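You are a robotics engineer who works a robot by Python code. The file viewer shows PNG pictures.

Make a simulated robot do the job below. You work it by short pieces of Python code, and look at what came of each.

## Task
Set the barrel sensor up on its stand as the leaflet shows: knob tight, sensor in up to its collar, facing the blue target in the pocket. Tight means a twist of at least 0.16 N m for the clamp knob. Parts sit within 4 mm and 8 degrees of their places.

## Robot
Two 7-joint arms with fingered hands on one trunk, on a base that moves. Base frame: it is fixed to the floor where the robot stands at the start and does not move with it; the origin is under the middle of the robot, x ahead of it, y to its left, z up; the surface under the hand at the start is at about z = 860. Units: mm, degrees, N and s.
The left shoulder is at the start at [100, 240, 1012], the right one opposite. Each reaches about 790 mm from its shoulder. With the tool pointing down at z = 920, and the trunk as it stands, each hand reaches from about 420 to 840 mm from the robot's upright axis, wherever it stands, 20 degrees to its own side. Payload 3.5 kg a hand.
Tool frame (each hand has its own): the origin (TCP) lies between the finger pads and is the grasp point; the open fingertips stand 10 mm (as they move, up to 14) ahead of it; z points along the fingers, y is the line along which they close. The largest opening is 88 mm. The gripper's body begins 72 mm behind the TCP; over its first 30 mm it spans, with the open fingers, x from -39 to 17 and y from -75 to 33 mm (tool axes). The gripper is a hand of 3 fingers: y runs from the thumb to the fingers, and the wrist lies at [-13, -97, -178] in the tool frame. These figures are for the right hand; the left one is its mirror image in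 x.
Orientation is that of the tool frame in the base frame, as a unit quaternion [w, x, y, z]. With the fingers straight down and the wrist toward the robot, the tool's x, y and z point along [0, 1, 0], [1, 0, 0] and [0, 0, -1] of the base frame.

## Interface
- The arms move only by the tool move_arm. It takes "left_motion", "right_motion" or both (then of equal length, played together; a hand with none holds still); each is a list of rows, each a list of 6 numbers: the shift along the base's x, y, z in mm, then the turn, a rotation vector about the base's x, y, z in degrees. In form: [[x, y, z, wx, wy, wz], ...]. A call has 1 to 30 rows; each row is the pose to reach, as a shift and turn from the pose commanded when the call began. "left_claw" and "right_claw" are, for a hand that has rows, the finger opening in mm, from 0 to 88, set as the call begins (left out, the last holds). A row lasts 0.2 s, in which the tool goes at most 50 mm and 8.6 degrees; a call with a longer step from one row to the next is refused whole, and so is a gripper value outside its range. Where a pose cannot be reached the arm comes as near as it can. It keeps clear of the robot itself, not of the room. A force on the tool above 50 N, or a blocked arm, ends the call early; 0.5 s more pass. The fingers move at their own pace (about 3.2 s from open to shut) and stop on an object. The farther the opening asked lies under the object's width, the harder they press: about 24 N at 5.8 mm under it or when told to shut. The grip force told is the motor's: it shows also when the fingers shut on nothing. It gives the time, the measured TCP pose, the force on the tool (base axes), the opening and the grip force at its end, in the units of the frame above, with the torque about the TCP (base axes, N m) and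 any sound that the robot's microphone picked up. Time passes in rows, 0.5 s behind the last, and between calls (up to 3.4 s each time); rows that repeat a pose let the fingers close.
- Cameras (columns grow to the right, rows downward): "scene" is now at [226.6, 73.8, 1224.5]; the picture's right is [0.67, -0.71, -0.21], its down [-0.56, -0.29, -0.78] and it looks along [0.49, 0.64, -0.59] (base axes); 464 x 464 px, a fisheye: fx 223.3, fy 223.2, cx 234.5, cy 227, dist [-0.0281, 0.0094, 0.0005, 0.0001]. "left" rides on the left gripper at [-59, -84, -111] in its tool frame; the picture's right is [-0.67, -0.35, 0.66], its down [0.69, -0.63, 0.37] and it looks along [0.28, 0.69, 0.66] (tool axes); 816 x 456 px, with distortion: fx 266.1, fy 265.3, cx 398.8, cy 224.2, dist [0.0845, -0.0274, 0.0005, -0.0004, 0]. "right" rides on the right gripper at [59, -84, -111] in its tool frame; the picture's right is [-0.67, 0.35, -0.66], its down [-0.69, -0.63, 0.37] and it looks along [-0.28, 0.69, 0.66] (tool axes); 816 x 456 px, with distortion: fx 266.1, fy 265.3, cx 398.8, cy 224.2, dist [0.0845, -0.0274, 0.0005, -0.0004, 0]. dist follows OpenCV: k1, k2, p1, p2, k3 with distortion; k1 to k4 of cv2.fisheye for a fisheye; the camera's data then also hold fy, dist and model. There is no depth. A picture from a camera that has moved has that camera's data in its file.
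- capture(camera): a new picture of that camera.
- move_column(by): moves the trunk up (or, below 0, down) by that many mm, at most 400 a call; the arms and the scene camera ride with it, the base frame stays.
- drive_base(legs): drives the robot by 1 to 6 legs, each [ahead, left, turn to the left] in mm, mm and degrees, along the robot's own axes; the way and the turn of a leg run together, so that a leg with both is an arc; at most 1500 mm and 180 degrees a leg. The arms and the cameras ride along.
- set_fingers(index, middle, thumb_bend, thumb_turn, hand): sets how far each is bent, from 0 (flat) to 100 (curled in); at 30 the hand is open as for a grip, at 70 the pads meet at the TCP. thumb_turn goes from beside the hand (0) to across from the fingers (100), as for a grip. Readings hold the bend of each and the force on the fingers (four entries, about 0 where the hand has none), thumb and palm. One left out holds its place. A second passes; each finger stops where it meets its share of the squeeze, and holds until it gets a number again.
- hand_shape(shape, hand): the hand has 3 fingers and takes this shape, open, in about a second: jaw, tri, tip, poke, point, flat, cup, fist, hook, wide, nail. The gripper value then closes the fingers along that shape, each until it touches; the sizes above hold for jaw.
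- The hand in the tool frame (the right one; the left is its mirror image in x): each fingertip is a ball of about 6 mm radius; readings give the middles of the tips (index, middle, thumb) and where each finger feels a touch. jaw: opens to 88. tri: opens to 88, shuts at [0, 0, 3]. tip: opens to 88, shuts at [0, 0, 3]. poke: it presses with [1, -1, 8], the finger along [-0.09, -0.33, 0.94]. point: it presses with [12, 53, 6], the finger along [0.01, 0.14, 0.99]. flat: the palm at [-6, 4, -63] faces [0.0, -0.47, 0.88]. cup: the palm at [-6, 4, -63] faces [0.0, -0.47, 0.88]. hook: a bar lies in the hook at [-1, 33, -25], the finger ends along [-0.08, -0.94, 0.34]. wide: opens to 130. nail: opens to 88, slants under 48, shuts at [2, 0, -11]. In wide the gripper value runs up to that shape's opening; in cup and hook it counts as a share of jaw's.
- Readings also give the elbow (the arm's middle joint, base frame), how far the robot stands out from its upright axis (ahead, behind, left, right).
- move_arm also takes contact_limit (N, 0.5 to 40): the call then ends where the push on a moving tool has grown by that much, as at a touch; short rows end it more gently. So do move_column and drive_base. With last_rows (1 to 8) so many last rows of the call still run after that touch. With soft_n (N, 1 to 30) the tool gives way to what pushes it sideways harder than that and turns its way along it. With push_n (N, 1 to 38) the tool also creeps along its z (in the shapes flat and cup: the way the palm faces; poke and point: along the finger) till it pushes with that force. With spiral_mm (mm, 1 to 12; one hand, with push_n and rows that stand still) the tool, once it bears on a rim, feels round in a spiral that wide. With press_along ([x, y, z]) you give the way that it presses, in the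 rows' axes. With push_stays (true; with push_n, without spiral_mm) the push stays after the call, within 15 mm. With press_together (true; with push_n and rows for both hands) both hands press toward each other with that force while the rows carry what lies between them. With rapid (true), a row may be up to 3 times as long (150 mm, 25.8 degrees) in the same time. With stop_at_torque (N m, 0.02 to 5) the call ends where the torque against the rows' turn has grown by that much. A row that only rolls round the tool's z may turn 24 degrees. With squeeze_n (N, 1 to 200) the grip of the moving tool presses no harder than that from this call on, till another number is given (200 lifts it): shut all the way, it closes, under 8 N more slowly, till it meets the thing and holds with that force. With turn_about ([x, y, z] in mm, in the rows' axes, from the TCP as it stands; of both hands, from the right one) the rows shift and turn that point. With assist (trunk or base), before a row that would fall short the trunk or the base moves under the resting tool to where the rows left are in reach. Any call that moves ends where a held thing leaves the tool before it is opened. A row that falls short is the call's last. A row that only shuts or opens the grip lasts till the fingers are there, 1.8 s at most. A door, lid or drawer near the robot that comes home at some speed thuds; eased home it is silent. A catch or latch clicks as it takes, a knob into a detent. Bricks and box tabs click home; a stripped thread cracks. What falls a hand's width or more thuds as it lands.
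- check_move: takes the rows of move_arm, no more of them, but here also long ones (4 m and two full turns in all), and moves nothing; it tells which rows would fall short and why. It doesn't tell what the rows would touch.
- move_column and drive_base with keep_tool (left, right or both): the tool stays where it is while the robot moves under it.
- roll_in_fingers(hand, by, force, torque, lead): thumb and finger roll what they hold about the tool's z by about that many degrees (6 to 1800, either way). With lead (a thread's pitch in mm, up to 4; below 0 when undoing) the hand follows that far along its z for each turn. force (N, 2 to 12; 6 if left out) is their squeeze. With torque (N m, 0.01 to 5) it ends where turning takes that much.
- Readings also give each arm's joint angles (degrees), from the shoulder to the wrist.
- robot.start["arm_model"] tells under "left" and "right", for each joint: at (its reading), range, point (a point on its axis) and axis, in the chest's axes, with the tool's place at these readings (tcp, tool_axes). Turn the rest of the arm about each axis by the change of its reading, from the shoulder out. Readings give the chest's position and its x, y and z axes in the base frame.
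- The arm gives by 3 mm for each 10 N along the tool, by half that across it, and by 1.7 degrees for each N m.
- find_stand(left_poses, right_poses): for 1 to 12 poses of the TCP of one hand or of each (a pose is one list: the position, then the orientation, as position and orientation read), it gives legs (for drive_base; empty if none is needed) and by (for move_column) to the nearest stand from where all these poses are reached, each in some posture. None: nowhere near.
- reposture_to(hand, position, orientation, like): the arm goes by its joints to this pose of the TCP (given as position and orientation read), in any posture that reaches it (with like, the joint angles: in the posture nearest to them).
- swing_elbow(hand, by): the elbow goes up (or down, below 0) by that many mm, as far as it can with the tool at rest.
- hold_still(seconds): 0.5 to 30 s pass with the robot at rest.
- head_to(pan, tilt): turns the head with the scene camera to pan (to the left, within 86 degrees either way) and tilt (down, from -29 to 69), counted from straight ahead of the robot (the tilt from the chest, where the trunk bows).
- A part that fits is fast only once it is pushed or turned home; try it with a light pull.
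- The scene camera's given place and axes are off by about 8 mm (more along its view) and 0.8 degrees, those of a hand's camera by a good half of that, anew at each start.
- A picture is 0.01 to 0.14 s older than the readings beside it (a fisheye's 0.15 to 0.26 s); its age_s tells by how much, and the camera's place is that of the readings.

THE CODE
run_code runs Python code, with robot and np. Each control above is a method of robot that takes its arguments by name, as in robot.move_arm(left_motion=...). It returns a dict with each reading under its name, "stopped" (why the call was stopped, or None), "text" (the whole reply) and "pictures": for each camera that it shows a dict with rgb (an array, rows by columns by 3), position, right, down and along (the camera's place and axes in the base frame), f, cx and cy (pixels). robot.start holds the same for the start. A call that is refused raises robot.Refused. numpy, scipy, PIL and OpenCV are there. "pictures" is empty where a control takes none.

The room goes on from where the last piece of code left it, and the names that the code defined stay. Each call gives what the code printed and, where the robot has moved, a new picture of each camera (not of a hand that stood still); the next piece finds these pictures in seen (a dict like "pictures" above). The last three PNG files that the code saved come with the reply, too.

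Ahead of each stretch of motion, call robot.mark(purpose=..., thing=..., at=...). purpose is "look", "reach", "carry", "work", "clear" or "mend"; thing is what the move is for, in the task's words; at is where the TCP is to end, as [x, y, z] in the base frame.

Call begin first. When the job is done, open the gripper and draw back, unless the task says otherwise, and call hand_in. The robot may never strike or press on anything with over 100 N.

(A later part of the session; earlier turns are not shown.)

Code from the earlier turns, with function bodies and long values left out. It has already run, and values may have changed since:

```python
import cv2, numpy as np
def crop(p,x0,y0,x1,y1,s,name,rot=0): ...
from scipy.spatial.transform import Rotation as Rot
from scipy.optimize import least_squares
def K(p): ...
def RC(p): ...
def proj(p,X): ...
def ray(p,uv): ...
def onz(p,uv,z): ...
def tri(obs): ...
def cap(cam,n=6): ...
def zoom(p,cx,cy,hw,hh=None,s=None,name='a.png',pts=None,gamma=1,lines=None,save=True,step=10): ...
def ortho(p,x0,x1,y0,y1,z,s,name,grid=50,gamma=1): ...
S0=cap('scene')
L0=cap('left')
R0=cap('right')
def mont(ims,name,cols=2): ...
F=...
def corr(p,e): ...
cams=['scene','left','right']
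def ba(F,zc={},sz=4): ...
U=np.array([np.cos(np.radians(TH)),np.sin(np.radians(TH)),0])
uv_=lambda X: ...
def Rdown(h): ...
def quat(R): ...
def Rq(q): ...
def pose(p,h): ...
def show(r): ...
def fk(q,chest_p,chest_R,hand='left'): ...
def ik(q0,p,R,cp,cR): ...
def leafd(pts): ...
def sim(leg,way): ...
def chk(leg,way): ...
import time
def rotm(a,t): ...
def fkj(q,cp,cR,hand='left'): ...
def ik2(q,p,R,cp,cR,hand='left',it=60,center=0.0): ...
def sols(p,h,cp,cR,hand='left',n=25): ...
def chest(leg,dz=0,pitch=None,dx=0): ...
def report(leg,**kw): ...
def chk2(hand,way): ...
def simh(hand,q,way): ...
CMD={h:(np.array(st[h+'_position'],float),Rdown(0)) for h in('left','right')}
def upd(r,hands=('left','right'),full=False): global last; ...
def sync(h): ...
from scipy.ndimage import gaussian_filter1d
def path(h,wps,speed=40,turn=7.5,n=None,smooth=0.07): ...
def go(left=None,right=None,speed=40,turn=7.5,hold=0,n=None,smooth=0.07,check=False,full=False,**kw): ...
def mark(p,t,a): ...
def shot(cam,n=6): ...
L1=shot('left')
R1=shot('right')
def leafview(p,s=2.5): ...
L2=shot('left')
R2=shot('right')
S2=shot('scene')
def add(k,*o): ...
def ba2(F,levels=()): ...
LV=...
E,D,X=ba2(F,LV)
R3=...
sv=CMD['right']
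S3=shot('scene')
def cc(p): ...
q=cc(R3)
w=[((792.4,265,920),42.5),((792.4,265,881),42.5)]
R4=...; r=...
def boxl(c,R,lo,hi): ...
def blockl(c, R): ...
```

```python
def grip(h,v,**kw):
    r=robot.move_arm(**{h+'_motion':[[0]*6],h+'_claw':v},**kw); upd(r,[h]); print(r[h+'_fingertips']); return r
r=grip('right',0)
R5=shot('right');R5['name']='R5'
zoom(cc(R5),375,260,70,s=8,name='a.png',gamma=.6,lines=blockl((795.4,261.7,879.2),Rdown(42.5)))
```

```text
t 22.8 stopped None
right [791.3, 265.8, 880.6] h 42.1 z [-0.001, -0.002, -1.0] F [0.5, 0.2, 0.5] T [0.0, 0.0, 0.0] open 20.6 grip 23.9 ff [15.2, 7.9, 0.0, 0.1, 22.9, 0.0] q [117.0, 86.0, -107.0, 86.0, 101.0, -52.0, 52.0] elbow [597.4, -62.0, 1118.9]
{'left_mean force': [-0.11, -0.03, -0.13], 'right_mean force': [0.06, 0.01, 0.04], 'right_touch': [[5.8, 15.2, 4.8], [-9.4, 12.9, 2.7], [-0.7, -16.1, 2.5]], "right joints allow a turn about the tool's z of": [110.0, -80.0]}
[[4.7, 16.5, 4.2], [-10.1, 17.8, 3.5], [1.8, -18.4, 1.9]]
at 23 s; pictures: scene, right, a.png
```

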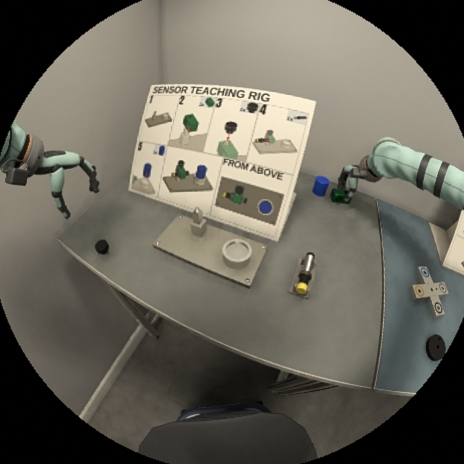

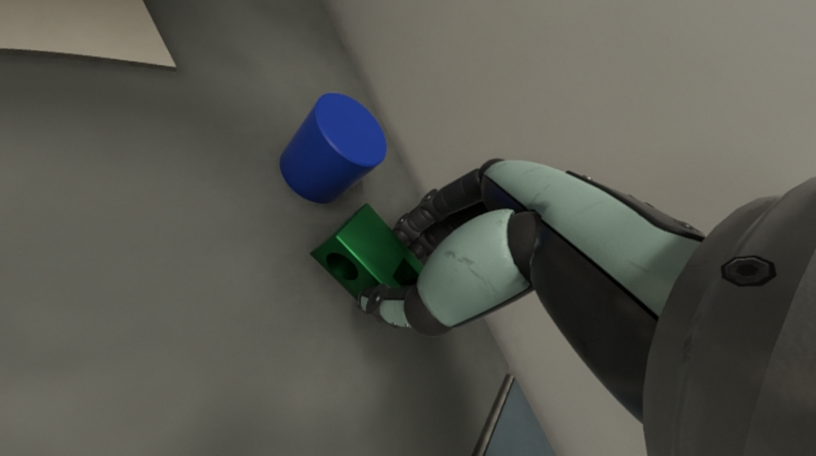

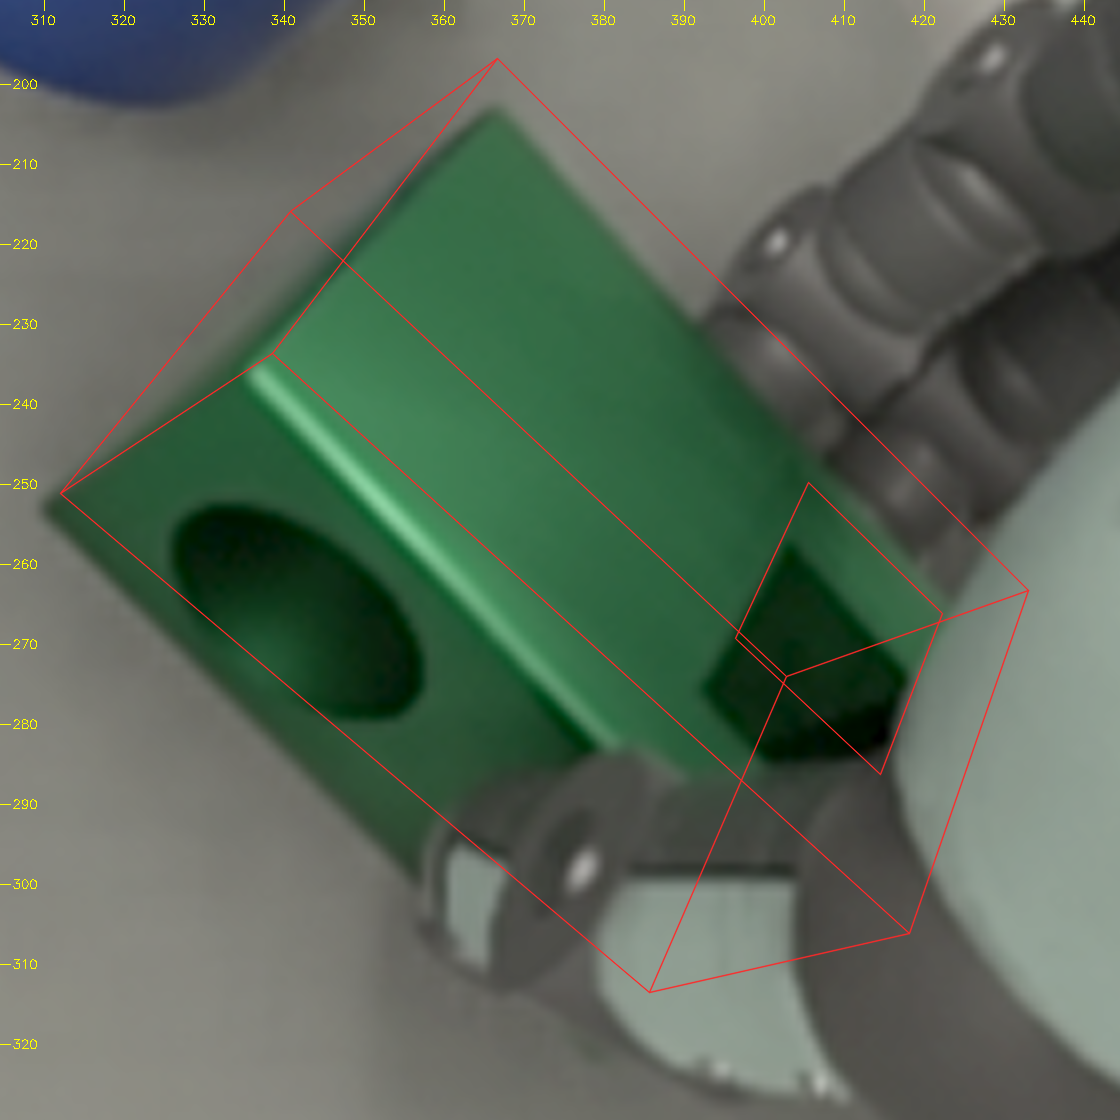

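```python
from scipy.ndimage import map_coordinates
def seg(a,b,n=10,m=.08):
    a=np.array(a,float);b=np.array(b,float);t=np.linspace(m,1-m,n)[:,None];d=(b-a)/np.linalg.norm(b-a)
    return np.hstack([a+(b-a)*t,np.tile(d,(n,1))])
def circ(c,e1,e2,r,n=32,a0=0,a1=360):
    t=np.radians(np.linspace(a0,a1,n,endpoint=(a1-a0<360)))[:,None];e1=np.array(e1,float);e2=np.array(e2,float)
    return np.hstack([np.array(c,float)+r*(np.cos(t)*e1+np.sin(t)*e2),-np.sin(t)*e1+np.cos(t)*e2])
def xf(S,c,R): return np.hstack([S[:,:3]@R.T+c,S[:,3:]@R.T])
def emeas(p,S,w=3,masks=(),thr=3):
    uv=proj(p,S[:,:3]);t=proj(p,S[:,:3]+.1*S[:,3:])-uv;t/=np.linalg.norm(t,axis=1)[:,None];nn=np.c_[-t[:,1],t[:,0]]
    s=np.arange(-w-1,w+1.01,.125);G=uv[:,None]+s[None,:,None]*nn[:,None]
    im=p['rgb'].astype(np.float32)
    pr=np.stack([map_coordinates(im[...,c],[G[...,1],G[...,0]],order=1,mode='nearest') for c in range(3)],-1)
    g=np.linalg.norm(gaussian_filter1d(pr,5,axis=1,order=1,mode='nearest'),axis=2)*8
    gw=(g*np.exp(-.5*(s/(w*1.0))**2));gw[:,:8]=0;gw[:,-8:]=0
    pk=np.zeros_like(g,bool);pk[:,1:-1]=(g[:,1:-1]>=g[:,:-2])&(g[:,1:-1]>=g[:,2:]);gw*=pk
    k=gw.argmax(1);ok=(gw.max(1)>0)&(g[np.arange(len(k)),k]>thr)
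    H,W=im.shape[:2];ok&=(uv[:,0]>3)&(uv[:,0]<W-4)&(uv[:,1]>3)&(uv[:,1]<H-4)
    for m in masks:
        m=np.array(m,np.float32);ok&=np.array([cv2.pointPolygonTest(m,(float(a),float(b)),False)<0 for a,b in uv])
    return uv+s[k][:,None]*nn,nn,ok
def efit(items,v0,prior=None,ws=(4,2.5,1.5),sig=.5,verbose=True):
    # items: (picfun(v), modelfun(v), masks)
    v=np.array(v0,float)
    for w in ws:
        M=[emeas(pf(v),mf(v),w,mk) for pf,mf,mk in items]
        def res(x):
            r=[(((proj(pf(x),mf(x)[:,:3])-m[0])*m[1]).sum(1)/sig)[m[2]] for (pf,mf,mk),m in zip(items,M)]
            if prior: r.append(prior(x))
            return np.concatenate(r)
        s=least_squares(res,v,loss='cauchy',f_scale=1.5);v=s.x
    sd=np.sqrt(np.diag(np.linalg.pinv(s.jac.T@s.jac)))
    if verbose: print('fit',v,'\n sd',sd,'med px',np.median(np.abs(s.fun))*sig,len(s.fun))
    return v,M
def eshow(it,v,m,cx,cy,hw,s,gamma=.6,hh=None):
    p=it[0](v);hh=hh or hw;im=zoom(p,cx,cy,hw,hh,s=s,save=False,gamma=gamma);x0=int(cx-hw);y0=int(cy-hh)
    f=lambda a:(int(round((a[0]-x0+.5)*s-.5)),int(round((a[1]-y0+.5)*s-.5)))
    for a,b,o in zip(proj(p,it[1](v)[:,:3]),m[0],m[2]):
        if np.abs(a).max()>3000: continue
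        if o: cv2.circle(im,f(b),3,(0,255,255),1)
        cv2.circle(im,f(a),1,(255,0,0),-1)
    return im
def boxedges(lo,hi,cam,inner=False,n=10):
    out=[];b=[lo,hi]
    for ax in range(3):
        a1,a2=[i for i in range(3) if i!=ax]
        for i in(0,1):
            for j in(0,1):
                v1=(cam[a1]-b[i][a1])*(2*i-1)>0;v2=(cam[a2]-b[j][a2])*(2*j-1)>0
                if (v1!=v2) or (inner and v1 and v2):
                    p=np.zeros(3);p[a1]=b[i][a1];p[a2]=b[j][a2];q=p.copy();p[ax]=lo[ax];q[ax]=hi[ax];out.append(seg(p,q,n))
    return out
def blockm(c,R,d,cam):
    x0,x1,w,h,a,bx,br=d
    o=boxedges((x0,-w,-h),(x1,w,h),cam,n=14)
    sq=[(-a,-a,-h),(a,-a,-h),(a,a,-h),(-a,a,-h)];o+=[seg(sq[i],sq[(i+1)%4],7,.15) for i in range(4)]
    o.append(circ((bx,w*np.sign(cam[1]),0),(1,0,0),(0,0,1),br))
    return xf(np.vstack(o),c,R)
RV=lambda v:Rot.from_rotvec(np.radians(v)).as_matrix()
m4=[[(340,305),(378,303),(400,296),(412,285),(420,266),(440,245),(480,330),(360,360)]]
m5=[[(354,297),(365,282),(385,279),(392,283),(413,280),(416,268),(430,250),(480,330),(360,360)]]
camb=np.array([60,-84,-110.])
items=[(lambda v:cc(R3),lambda v:blockm(v[:3],Rdown(v[3]),v[4:11],[0,-130,-150]),[]),(lambda v:corr(cc(R4),v[11:17]),lambda v:blockm(v[:3],Rdown(v[3]),v[4:11],camb),m4)]
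v,M=efit(items,[795.4,261.7,879.2,42.5,-13.3,41.4,14.6,13.2,7,28,8.5,0,0,0,0,0,0],prior=lambda v:np.r_[v[11:17]/[.6,.6,.6,.1,.1,.1],(v[2]+v[7]-892.4)/1.5])
bd=v[4:11]
it5=[(lambda x:cc(R5),lambda x:blockm(x[:3],RV(x[3:])@Rdown(0),bd,camb),m5)]
v5,M5=efit(it5,[792.8,259.6,v[2],0,0,39],ws=(5,3,2,1.5))
print('in hand',R5['R'].T@(v5[:3]-R5['tcp']),np.degrees(Rot.from_matrix(R5['R'].T@RV(v5[3:])@Rdown(0)).as_rotvec()))
mont([eshow(items[0],v,M[0],334,182,48,7),eshow(items[1],v,M[1],372,255,60,5.6),eshow(it5[0],v5,M5[0],368,255,60,5.6)],'a.png')
```

```text
fit [795.68 262.04 878.81  43.03 -13.36  41.62  14.63  13.37   7.13  27.01
   9.07  -0.17  -0.43  -2.63   0.07  -0.1    0.  ] 
 sd [1.38 0.57 1.56 0.17 0.19 0.43 0.18 0.19 0.1  0.3  0.11 0.39 0.38 0.78
 0.12 0.15 0.09] med px 0.1333331311121023 243
fit [792.18 257.11 879.09  -4.01  -2.03  35.73] 
 sd [0.25 0.11 0.36 0.32 0.36 0.23] med px 0.2944465194801722 93
in hand [-7.03 -5.17  1.52] [-0.55 -4.35  6.35]
at 23 s; pictures: a.png
```

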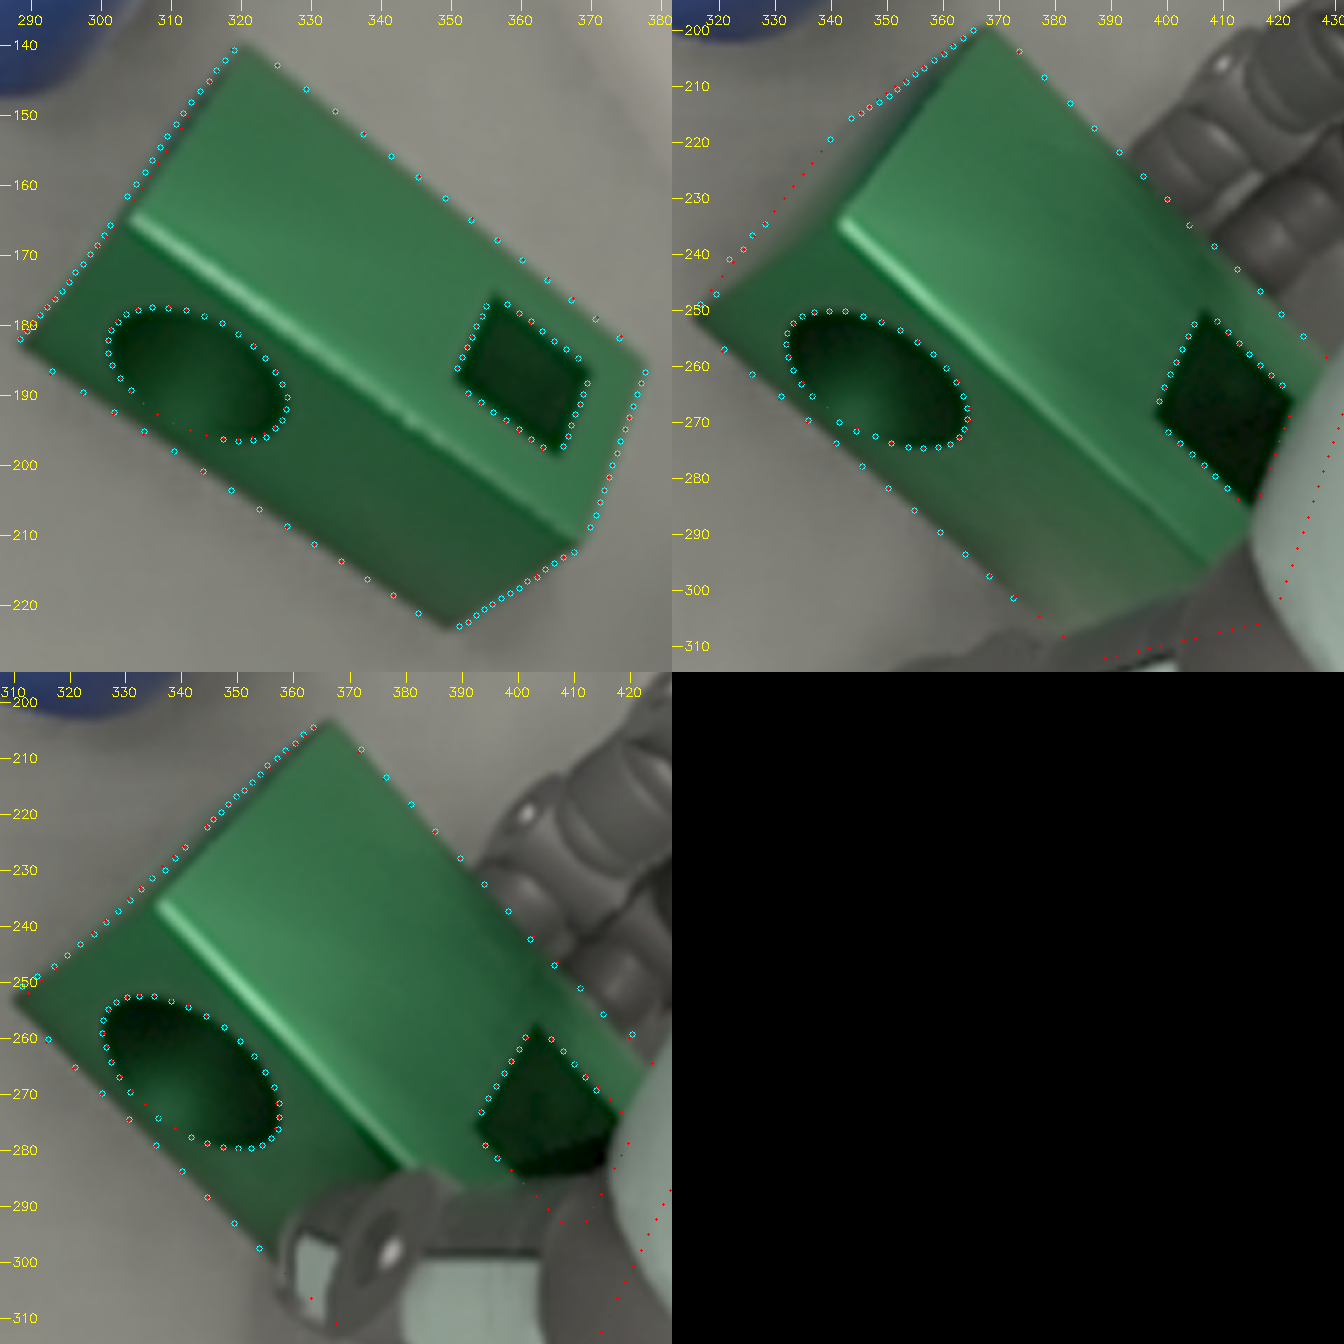

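```python
def blockm(c,R,d,cam,noend=True):
    x0,x1,w,h,a,bx,br=d
    o=boxedges((x0,-w,-h),(x1,w,h),cam,n=14)
    if noend: o=[e for e in o if not np.all(np.abs(e[:,0]-x1)<1e-6)]
    sq=[(-a,-a,-h),(a,-a,-h),(a,a,-h),(-a,a,-h)];o+=[seg(sq[i],sq[(i+1)%4],7,.15) for i in range(4)]
    o.append(circ((bx,w*np.sign(cam[1]),0),(1,0,0),(0,0,1),br))
    return xf(np.vstack(o),c,R)
v,M=efit(items,[795.4,261.7,879.2,42.5,-13.3,41.4,14.6,13.2,7,28,8.5,0,0,0,0,0,0],prior=lambda v:np.r_[v[11:17]/[.6,.6,.6,.1,.1,.1],(v[2]+v[7]-892.4)/1.5,v[5]-42])
bd=v[4:11]
v5,M5=efit(it5,[792.8,259.6,v[2],0,0,39],ws=(5,3,2,1.5))
print('in hand',R5['R'].T@(v5[:3]-R5['tcp']),np.degrees(Rot.from_matrix(R5['R'].T@RV(v5[3:])@Rdown(0)).as_rotvec()))
mont([eshow(items[1],v,M[1],372,255,60,5.6),eshow(it5[0],v5,M5[0],368,255,60,5.6)],'a.png')
```

```text
fit [796.22 262.2  878.28  43.12 -13.36  42.    14.62  13.34   7.12  26.98
   9.06  -0.34  -0.3   -1.05   0.01  -0.03   0.  ] 
 sd [1.55 0.64 1.75 0.19 0.2  1.   0.19 0.2  0.1  0.33 0.12 0.31 0.36 0.9
 0.09 0.1  0.09] med px 0.12279709100823577 196
fit [792.14 257.75 878.38  -1.09  -0.85  37.44] 
 sd [0.22 0.23 0.34 0.77 0.41 0.55] med px 0.11782444027202822 66
in hand [-6.54 -4.77  2.24] [-0.5  -1.25  4.65]
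at 23 s; pictures: a.png
```

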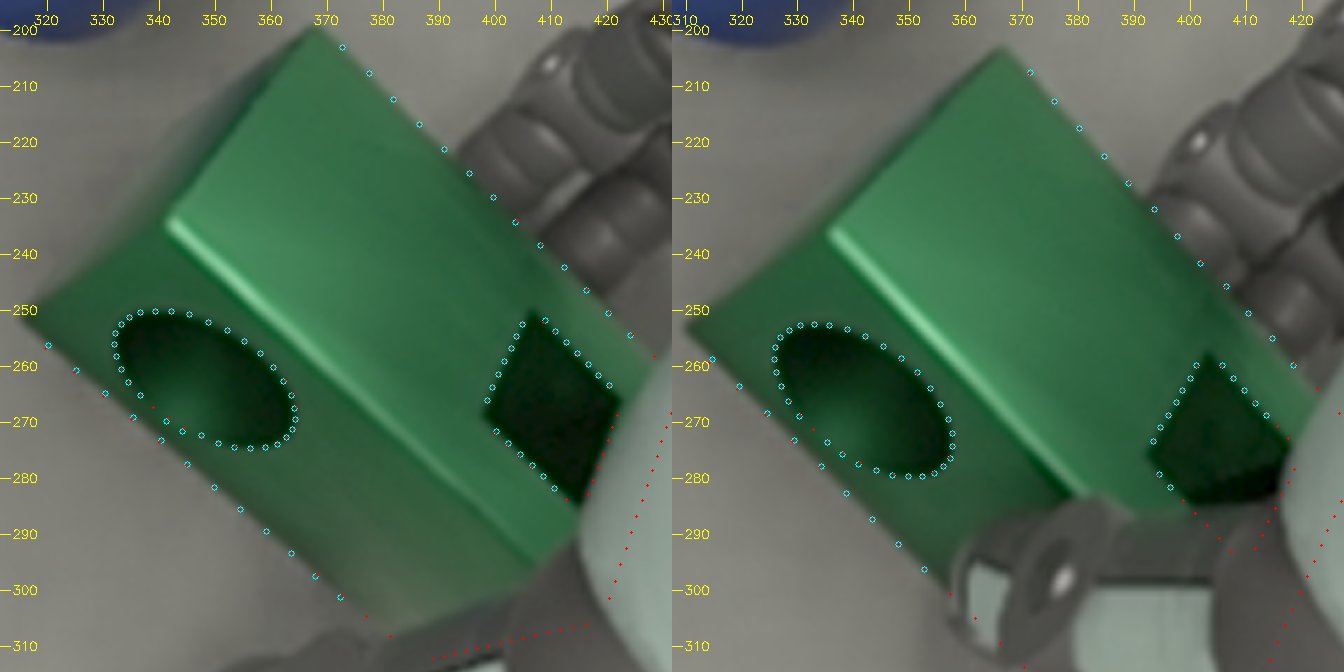

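```python
post=np.array([432,453.6,0])
hh=111.3
tgt=post-Rdown(hh)@np.array([-6.5,-4.8,0])+[0,0,966]
mark('carry','green clamp',tgt)
w=[((788,260,955),45),((580,235,985),75),((455,335,985),100),(tgt+[0,0,3],hh),(tgt,hh)]
print(path('right',w,speed=36,smooth=.05)[:4])
if go(right=w,speed=36,smooth=.05,check=True):
    r=go(right=w,speed=36,smooth=.05)
    R6=shot('right');R6['name']='R6';L6=shot('left');L6['name']='L6';S6=shot('scene');S6['name']='S6'
    mont([zoom(R6,355,275,84,s=4,save=False,gamma=.6),zoom(L6,545,60,56,s=6,save=False,gamma=.6),zoom(S6,200,215,33,s=10,save=False,gamma=.6)],'a.png')
```

```text
[[ -1.26  -1.18  17.13   0.     0.     0.61]
 [ -5.6   -3.43  46.05   0.     0.     1.96]
 [-20.37  -6.47  68.98   0.     0.     4.62]
 [-48.47 -10.25  79.59   0.     0.     8.84]]
every row is in reach
right fingertips at the last pose, as now bent (base frame): [[412.0, 471.0, 962.0], [426.0, 476.0, 963.0], [429.0, 438.0, 964.0]]
t 27.7 stopped None
right [421.2, 457.3, 965.5] h 111.3 z [-0.001, 0.006, -1.0] F [0.4, -0.6, -0.3] T [0.01, -0.01, -0.03] open 20.3 grip 23.8 ff [15.1, 7.5, 0.1, 0.1, 22.2, 0.0] q [126.0, 55.0, -90.0, 95.0, 126.0, -56.0, 19.0] elbow [557.1, 92.5, 1154.8]
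{'right_touch': [[2.3, 13.5, 2.6], [-8.5, 13.5, 2.3], [0.6, -15.6, 1.5]], "right joints allow a turn about the tool's z of": [130.0, -70.0]}
at 28 s; pictures: scene, right, a.png
```

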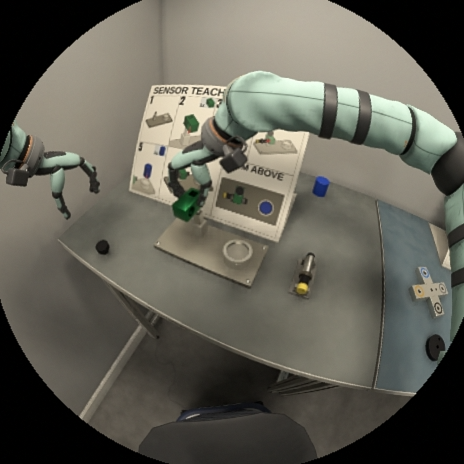

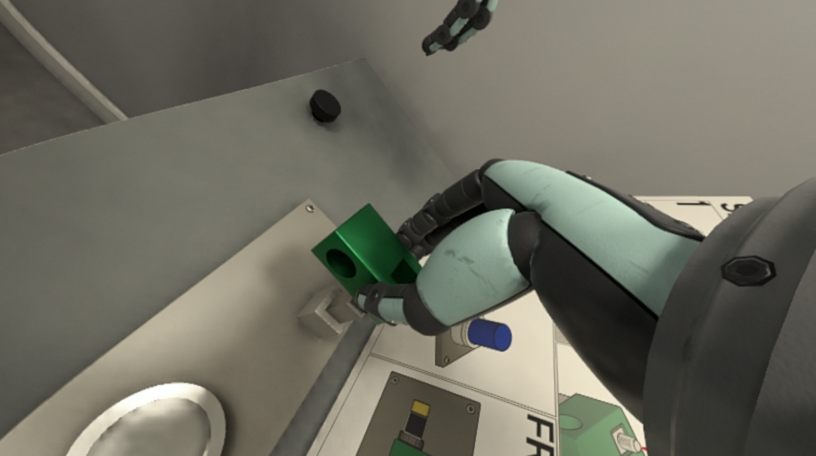

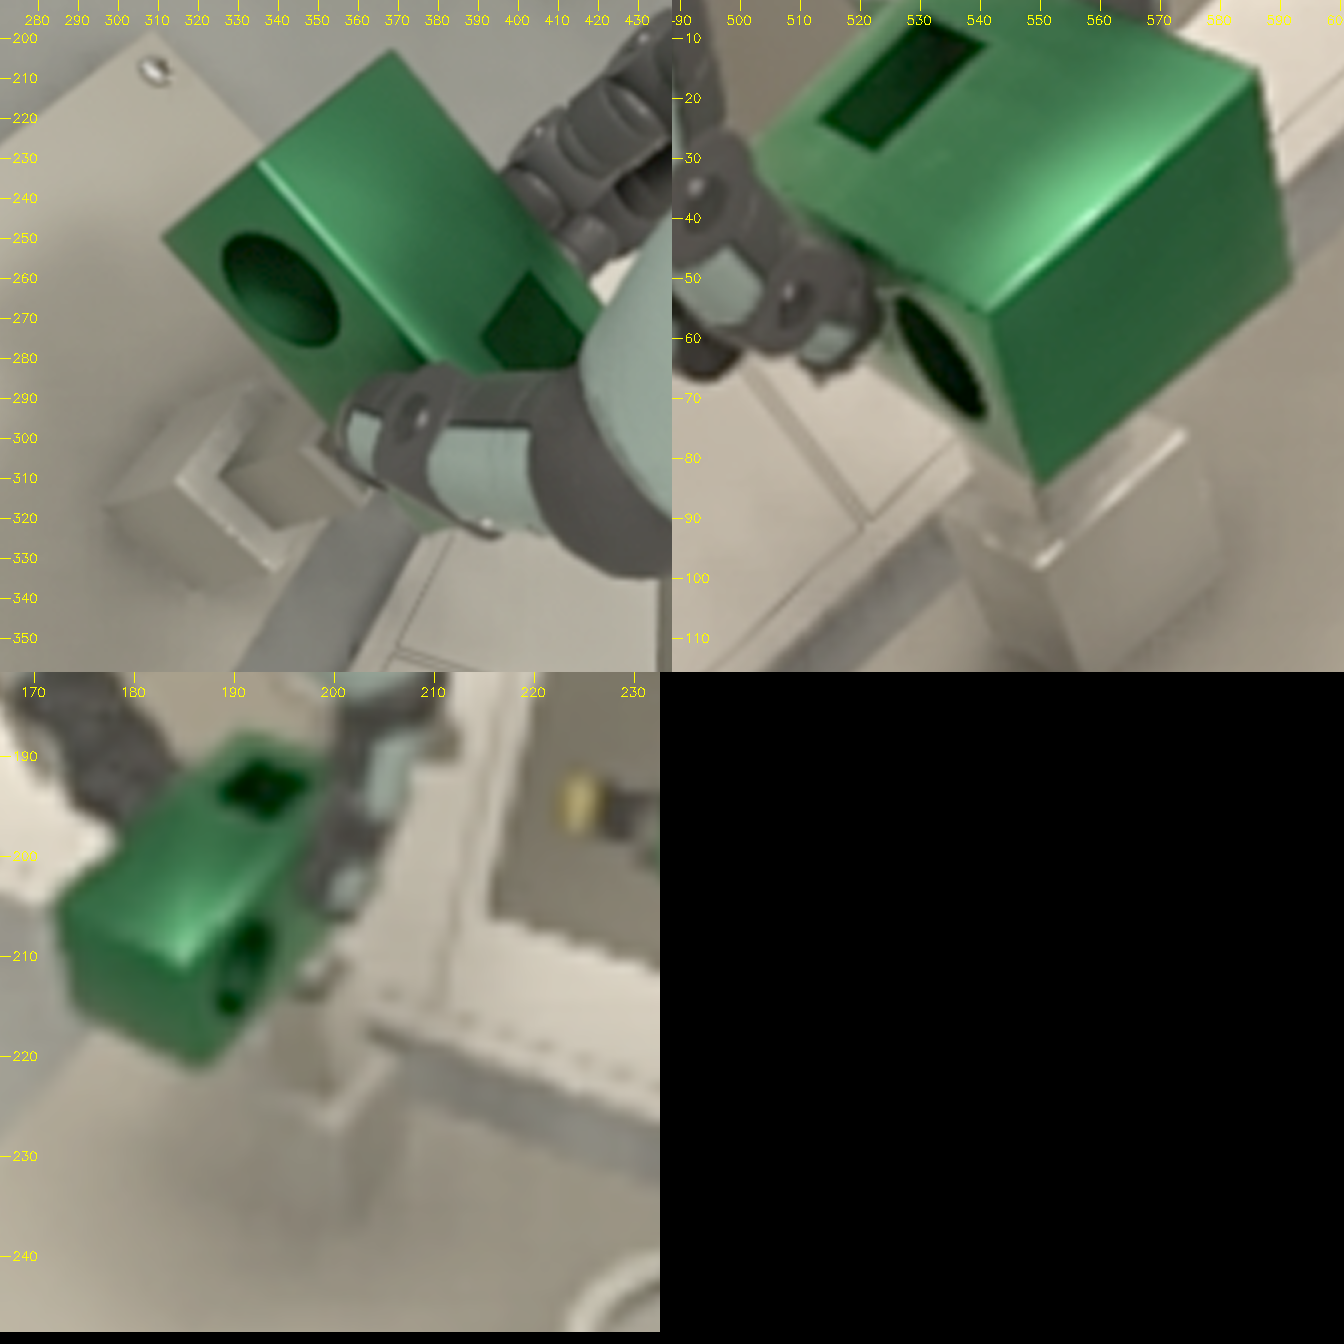

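```python
add('screw_nl',(R6,(309.4,208.2)));add('pl_nl',(R6,(309,198)));add('sh_nr',(R6,(314,311)));add('po_bnr',(R6,(325,309.2)))
add('knob',(R6,(325.7,102.5)))
import io,contextlib
with contextlib.redirect_stdout(io.StringIO()) as f_: E,D,X=ba2(F,LV)
print(f_.getvalue()[:330]);print({k:X[k] for k in['pl_fr','pl_fl','pl_nl','sh_nr','sh_nl','po_bnl','po_bnr','stud','pocket','knob','g_bnl']},D['R6'])
RZ=lambda h:RV([0,0,h])
ex,ey,ez=np.eye(3)
def standm(s,parts,camw):
    c=s[:3];R=RZ(s[3]);a0,a1,b0,b1,sh,sz,ph,pz,ka,kb,ko,ki,kz=s[4:]
    cam=RZ(16.7).T@(camw-np.array([432,454,875]));o=[]
    if 'plate' in parts:
        q=[(a0,b0,0),(a1,b0,0),(a1,b1,0),(a0,b1,0)];o+=[seg(q[i],q[(i+1)%4],24,.03) for i in range(4)]
    if 'sh' in parts: o+=[e for e in boxedges((-sh,-sh,0),(sh,sh,sz),cam,n=6) if e[:,2].max()>1]
    if 'post' in parts: o+=boxedges((-ph,-ph,sz),(ph,ph,pz),cam,n=6)
    if 'pocket' in parts:
        an=np.degrees(np.arctan2(-95-cam[1],-27-cam[0]))
        o+=[circ((ka,kb,kz),ex,ey,ko,24,an-85,an+85),circ((ka,kb,kz),ex,ey,ki,36)]
    return xf(np.vstack(o),c,R)
pc=(X['po_bnl']+X['po_bnr'])/2+6.85*U
s0=np.array([pc[0],pc[1],X['pl_fr'][2],16.7,-74,26,-139,69.5,11.8,29.5,6.85,55,-27,-95,25.5,20.3,22.5])
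class Joint:
    def __init__(s): s.v={};s.pri={};s.items=[]
    def var(s,k,v,sd=None,mu=None):
        s.v[k]=np.array(v,float)
        if sd is not None: s.pri[k]=(np.array(v if mu is None else mu,float),np.array(sd,float))
    def pic(s,p,V=None):
        V=V or s.v; return corr(p,V['E'+p['cam']]+V['D'+p['name']])
    def need(s,p):
        if 'D'+p['name'] not in s.v: s.var('D'+p['name'],D.get(p['name'],np.zeros(6)),[.5,.5,.5,.09,.09,.09],np.zeros(6))
    def edge(s,tag,p,mf,masks=(),sig=.6):
        s.need(p);s.items=[i for i in s.items if not(i['tag']==tag and i['p'] is p)];s.items.append(dict(tag=tag,p=p,mf=mf,masks=masks,sig=sig,m=None))
    def solve(s,ws=(3,1.5),free=None,pts=True,tags=None,extra=None):
        keys=free or list(s.v);its=[i for i in s.items if tags is None or i['tag'] in tags]
        ob={}
        if pts:
            for i,k in enumerate(s.pk):
                for p,uv in F[k]: ob.setdefault(p['name'],[p,[],[]]);ob[p['name']][1].append(i);ob[p['name']][2].append(uv)
        sp=np.cumsum([0]+[len(s.v[k]) for k in keys])
        def un(x): return {**s.v,**{k:x[sp[i]:sp[i+1]] for i,k in enumerate(keys)}}
        for w in ws:
            for i in its: i['m']=emeas(s.pic(i['p']),i['mf'](s.v),w,i['masks'])
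            def res(x):
                V=un(x);r=[];C={}
                def pc_(p):
                    if p['name'] not in C: C[p['name']]=s.pic(p,V)
                    return C[p['name']]
                for i in its:
                    m=i['m'];e=(((proj(pc_(i['p']),i['mf'](V)[:,:3])-m[0])*m[1]).sum(1))[m[2]]
                    r.append(np.sign(e)*.5*np.sqrt(np.log1p((e/.5)**2))/i['sig'])
                if pts:
                    XX=V['X'].reshape(-1,3)
                    for p,ii,uv in ob.values(): r.append(((proj(pc_(p),XX[ii])-uv)/.45).ravel())
                r+=[(V[k]-s.pri[k][0])/s.pri[k][1] for k in keys if k in s.pri]
                if extra: r.append(extra(V))
                return np.concatenate(r)
            o=least_squares(res,np.concatenate([s.v[k] for k in keys]),max_nfev=12,x_scale='jac');s.v=un(o.x)
        sd=np.sqrt(np.diag(np.linalg.pinv(o.jac.T@o.jac)));s.sd={k:sd[sp[i]:sp[i+1]] for i,k in enumerate(keys)};print('cost',o.cost,len(o.fun))
    def show(s,p,cx,cy,hw,sc,hh=None,gamma=.6):
        its=[i for i in s.items if i['p'] is p and i['m'] is not None]
        m=[np.concatenate([i['m'][k] for i in its]) for k in range(3)]
        return eshow((lambda v:s.pic(p),lambda v:np.vstack([i['mf'](s.v) for i in its])),None,m,cx,cy,hw,sc,gamma,hh)
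J=Joint()
for c,sd in zip(cams,([4,4,7,.46,.46,.46],[2.4,2.4,4,.28,.28,.28],[2.4,2.4,4,.28,.28,.28])): J.var('E'+c,E[c],sd,np.zeros(6))
J.pk=[k for k in F if k not in('knob','pocket','sh_nr','sh_nl','g_tnl','g_tnr','leaf_br')];J.var('X',np.array([X[k] for k in J.pk]).ravel())
for k in J.pk:
    for p,uv in F[k]: J.need(p)
J.var('stand',s0,[20,20,20,3]+[3]*13)
mR6=[[(305,250),(368,196),(400,215),(480,150),(816,150),(816,456),(640,456),(530,300),(440,345),(385,335),(350,312)]]
for p,parts,mk in [(L0,'plate sh post pocket',[[(475,300),(490,298),(495,305),(482,322),(474,315)]]),(L1,'plate sh post pocket',[]),(L2,'plate sh post pocket',[]),(S2,'plate pocket',[[(190,205),(208,205),(208,230),(190,230)]]),(S0,'plate pocket',[[(200,220),(219,220),(219,245),(200,245)],[(232,238),(252,238),(252,247),(232,247)]]),(R2,'plate pocket',[]),(R6,'plate pocket',mR6),(L6,'plate pocket',[[(490,0),(600,0),(597,58),(530,98)]]),(S6,'plate pocket',[[(170,185),(210,185),(208,230),(175,224)]])]:
    J.edge('stand',p,lambda V,parts=parts,p=p:standm(V['stand'],parts,p['position']),mk)
t=time.time();J.solve(ws=(3,2,1.2));print(time.time()-t)
for k in J.v:
    if k!='X': print(k,J.v[k],J.sd[k] if k[0]!='D' else '')
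mont([J.show(L2,640,100,168,4,100),J.show(R6,220,330,224,3,126),J.show(L0,553,316,105,3.5)],'a.png',1)
```

```text
scene [ 3.38  1.03  5.73 -0.22 -0.58  0.43] [1.53 2.16 1.49 0.25 0.21 0.15]
left [-0.28 -0.47 -1.44 -0.27  0.07 -0.29] [1.57 1.15 1.54 0.15 0.19 0.14]
right [ 2.66  2.22  1.52 -0.22  0.08  0.04] [1.44 1.29 1.54 0.17 0.16 0.17]
58.95132854451909 {'L0': array([-0.11,  0.2 , -0.16, -0.02, -0.01,  0.03]), 'R0': array([-0.19,  0.12, 
{'pl_fr': array([499.47, 329.14, 874.37]), 'pl_fl': array([439.95, 529.21, 874.3 ]), 'pl_nl': array([344.17, 500.32, 873.88]), 'sh_nr': array([425.44, 439.83, 903.89]), 'sh_nl': array([418.26, 462.43, 903.93]), 'po_bnl': array([424.85, 459.08, 904.41]), 'po_bnr': array([428.67, 446.07, 904.5 ]), 'stud': array([433.15, 454.76, 938.89]), 'pocket': array([433.12, 355.35, 896.96]), 'knob': array([255.81, 574.81, 883.9 ]), 'g_bnl': array([731.77, 226.5 , 866.91])} [ 0.09 -0.19 -0.16  0.03  0.01  0.05]
cost 88.75509425824214 1298
23.917458534240723
Escene [ 2.71  0.69  7.27 -0.45 -0.48  0.45] [1.14 1.78 1.4  0.19 0.17 0.13]
Eleft [-1.28 -0.48  0.57 -0.45  0.42 -0.29] [1.39 0.99 1.38 0.12 0.12 0.12]
Eright [ 2.44  0.61  3.25 -0.53 -0.16 -0.14] [1.28 1.02 1.33 0.14 0.13 0.14]
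DL0 [-0.14  0.37 -0.06 -0.02 -0.06  0.01] 
DR0 [-0.13 -0.09 -0.09  0.05 -0.04 -0.01] 
DR1 [ 0.12  0.21  0.19 -0.06  0.03  0.  ] 
DS0 [ 0.16  0.19  0.18 -0.03  0.03  0.04] 
DR2 [-0.13  0.32  0.17 -0.04  0.02 -0.02] 
DS2 [-0.16 -0.11 -0.16  0.01 -0.06 -0.01] 
DL2 [ 0.28 -0.35  0.24 -0.01  0.04 -0.02] 
DL1 [-0.22  0.2  -0.39 -0.01  0.05  0.01] 
DR6 [ 0.24 -0.42 -0.22 -0.01 -0.02  0.01] 
stand [ 433.04  455.14  872.54   16.8   -72.     27.23 -139.21   69.5    11.72
   30.4     6.96   56.32  -27.31  -94.84   26.03   20.45   24.74] [0.94 0.91 1.82 0.15 0.33 0.3  0.43 0.26 0.08 0.37 0.07 0.42 0.28 0.32
 0.11 0.08 0.22]
DL6 [ 0.02 -0.24  0.22 -0.01  0.01 -0.03] 
DS6 [ 0.05 -0.06  0.02  0.01  0.01 -0.01]
at 28 s; pictures: none, as the robot has not moved
```

```python
def blockw(V,key,camw,noend=False):
    b=V[key];R=RV(b[3:])@Rdown(106.8);b0=B0[key];cam=(RV(b0[3:])@Rdown(106.8)).T@(camw-b0[:3])
    return blockm(b[:3],R,V['bd'],cam,noend)
B0={}
m6=[[(352,296),(364,280),(385,277),(392,281),(413,279),(416,268),(430,250),(480,330),(392,328),(372,321),(356,312)]]
it=[(lambda x:J.pic(R6),lambda x:blockm(x[:3],RV(x[3:])@Rdown(106.8),bd,camb),m6)]
x,Mx=efit(it,[*(R6['tcp']+R6['R']@[-6.5,-3.5,3]),0,0,0],ws=(6,4,2,1.5))
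B0['b6']=x.copy()
J.var('b6',x);J.var('bd',bd,[.5,1,.4,.4,.2,.6,.2])
J.edge('b6',R6,lambda V:blockw(V,'b6',R6['position'],True),m6)
J.edge('b6',L6,lambda V:blockw(V,'b6',L6['position']),[[(480,20),(503,24),(508,38),(524,48),(526,62),(522,68),(480,70)]])
J.edge('b6',S6,lambda V:blockw(V,'b6',S6['position']),[[(198,188),(210,185),(210,208),(198,208),(195,203)]])
# the clamp on the table, for its size
J.var('b3',v[:4]);
J.edge('b3',R3,lambda V:blockm(V['b3'][:3],Rdown(V['b3'][3]),V['bd'],[0,-130,-150]))
J.edge('b3',R4,lambda V:blockm(V['b3'][:3],Rdown(V['b3'][3]),V['bd'],camb),m4)
J.solve(ws=(5,3),free=['b6','b3'],pts=False,tags=['b6','b3'])
t=time.time();J.solve(ws=(2,1.2));print(time.time()-t)
for k in J.v:
    if k!='X': print(k,J.v[k],J.sd[k] if k[0]!='D' else '')
mont([J.show(L2,640,100,168,4,100),J.show(R6,220,330,224,3,126)],'b.png',1)
mont([J.show(R6,368,262,66,5),J.show(L6,545,56,56,6),J.show(S6,190,208,28,12)],'c.png')
```

```text
fit [427.95 456.36 961.73   1.52  -2.4   -4.45] 
 sd [0.15 0.24 0.32 0.37 0.62 0.46] med px 0.14153982903006943 68
cost 94.75624524130254 489
cost 132.2664148997515 1799
22.818685054779053
Escene [ 2.52  0.67  7.14 -0.44 -0.44  0.47] [1.08 1.64 1.36 0.16 0.16 0.13]
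Eleft [-0.85 -0.65  0.49 -0.43  0.33 -0.28] [1.34 0.98 1.37 0.12 0.12 0.12]
Eright [ 2.78  0.8   3.42 -0.53 -0.2  -0.08] [1.24 0.97 1.31 0.13 0.12 0.13]
DL0 [-0.18  0.41 -0.08 -0.01 -0.04  0.03] 
DR0 [-0.11 -0.04 -0.08  0.05 -0.03 -0.02] 
DR1 [ 0.1   0.23  0.2  -0.06  0.03  0.  ] 
DS0 [ 0.17  0.19  0.2  -0.04  0.02  0.04] 
DR2 [-0.21  0.33  0.22 -0.02  0.02 -0.04] 
DS2 [-0.17 -0.11 -0.12  0.01 -0.05 -0.01] 
DL2 [ 0.25 -0.35  0.28 -0.    0.04 -0.03] 
DL1 [-0.26  0.18 -0.37 -0.01  0.05  0.  ] 
DR6 [ 0.37 -0.43 -0.29 -0.04 -0.05  0.03] 
stand [ 433.24  455.1   872.6    16.77  -72.     27.25 -139.21   69.5    11.72
   30.39    6.97   56.26  -27.28  -94.8    26.05   20.46   24.66] [0.92 0.89 1.8  0.15 0.33 0.3  0.41 0.24 0.08 0.36 0.07 0.41 0.28 0.3
 0.11 0.08 0.2 ]
DL6 [ 0.16 -0.27  0.18 -0.02 -0.02 -0.03] 
DS6 [ 0.04 -0.06 -0.04  0.01  0.01 -0.01] 
b6 [428.81 457.44 960.58   1.24  -3.11  -5.21] [0.9  0.89 1.72 0.27 0.34 0.24]
bd [-13.41  41.8   14.82  13.47   7.19  27.28   9.15] [0.15 0.23 0.07 0.1  0.06 0.14 0.05]
b3 [800.5  263.9  875.26  43.06] [1.09 0.98 1.85 0.27]
DR3 [ 0.17 -0.05  0.24  0.01  0.03  0.01] 
DR4 [-0.19 -0.01 -0.23  0.01 -0.01  0.01]
at 28 s; pictures: b.png, c.png
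```

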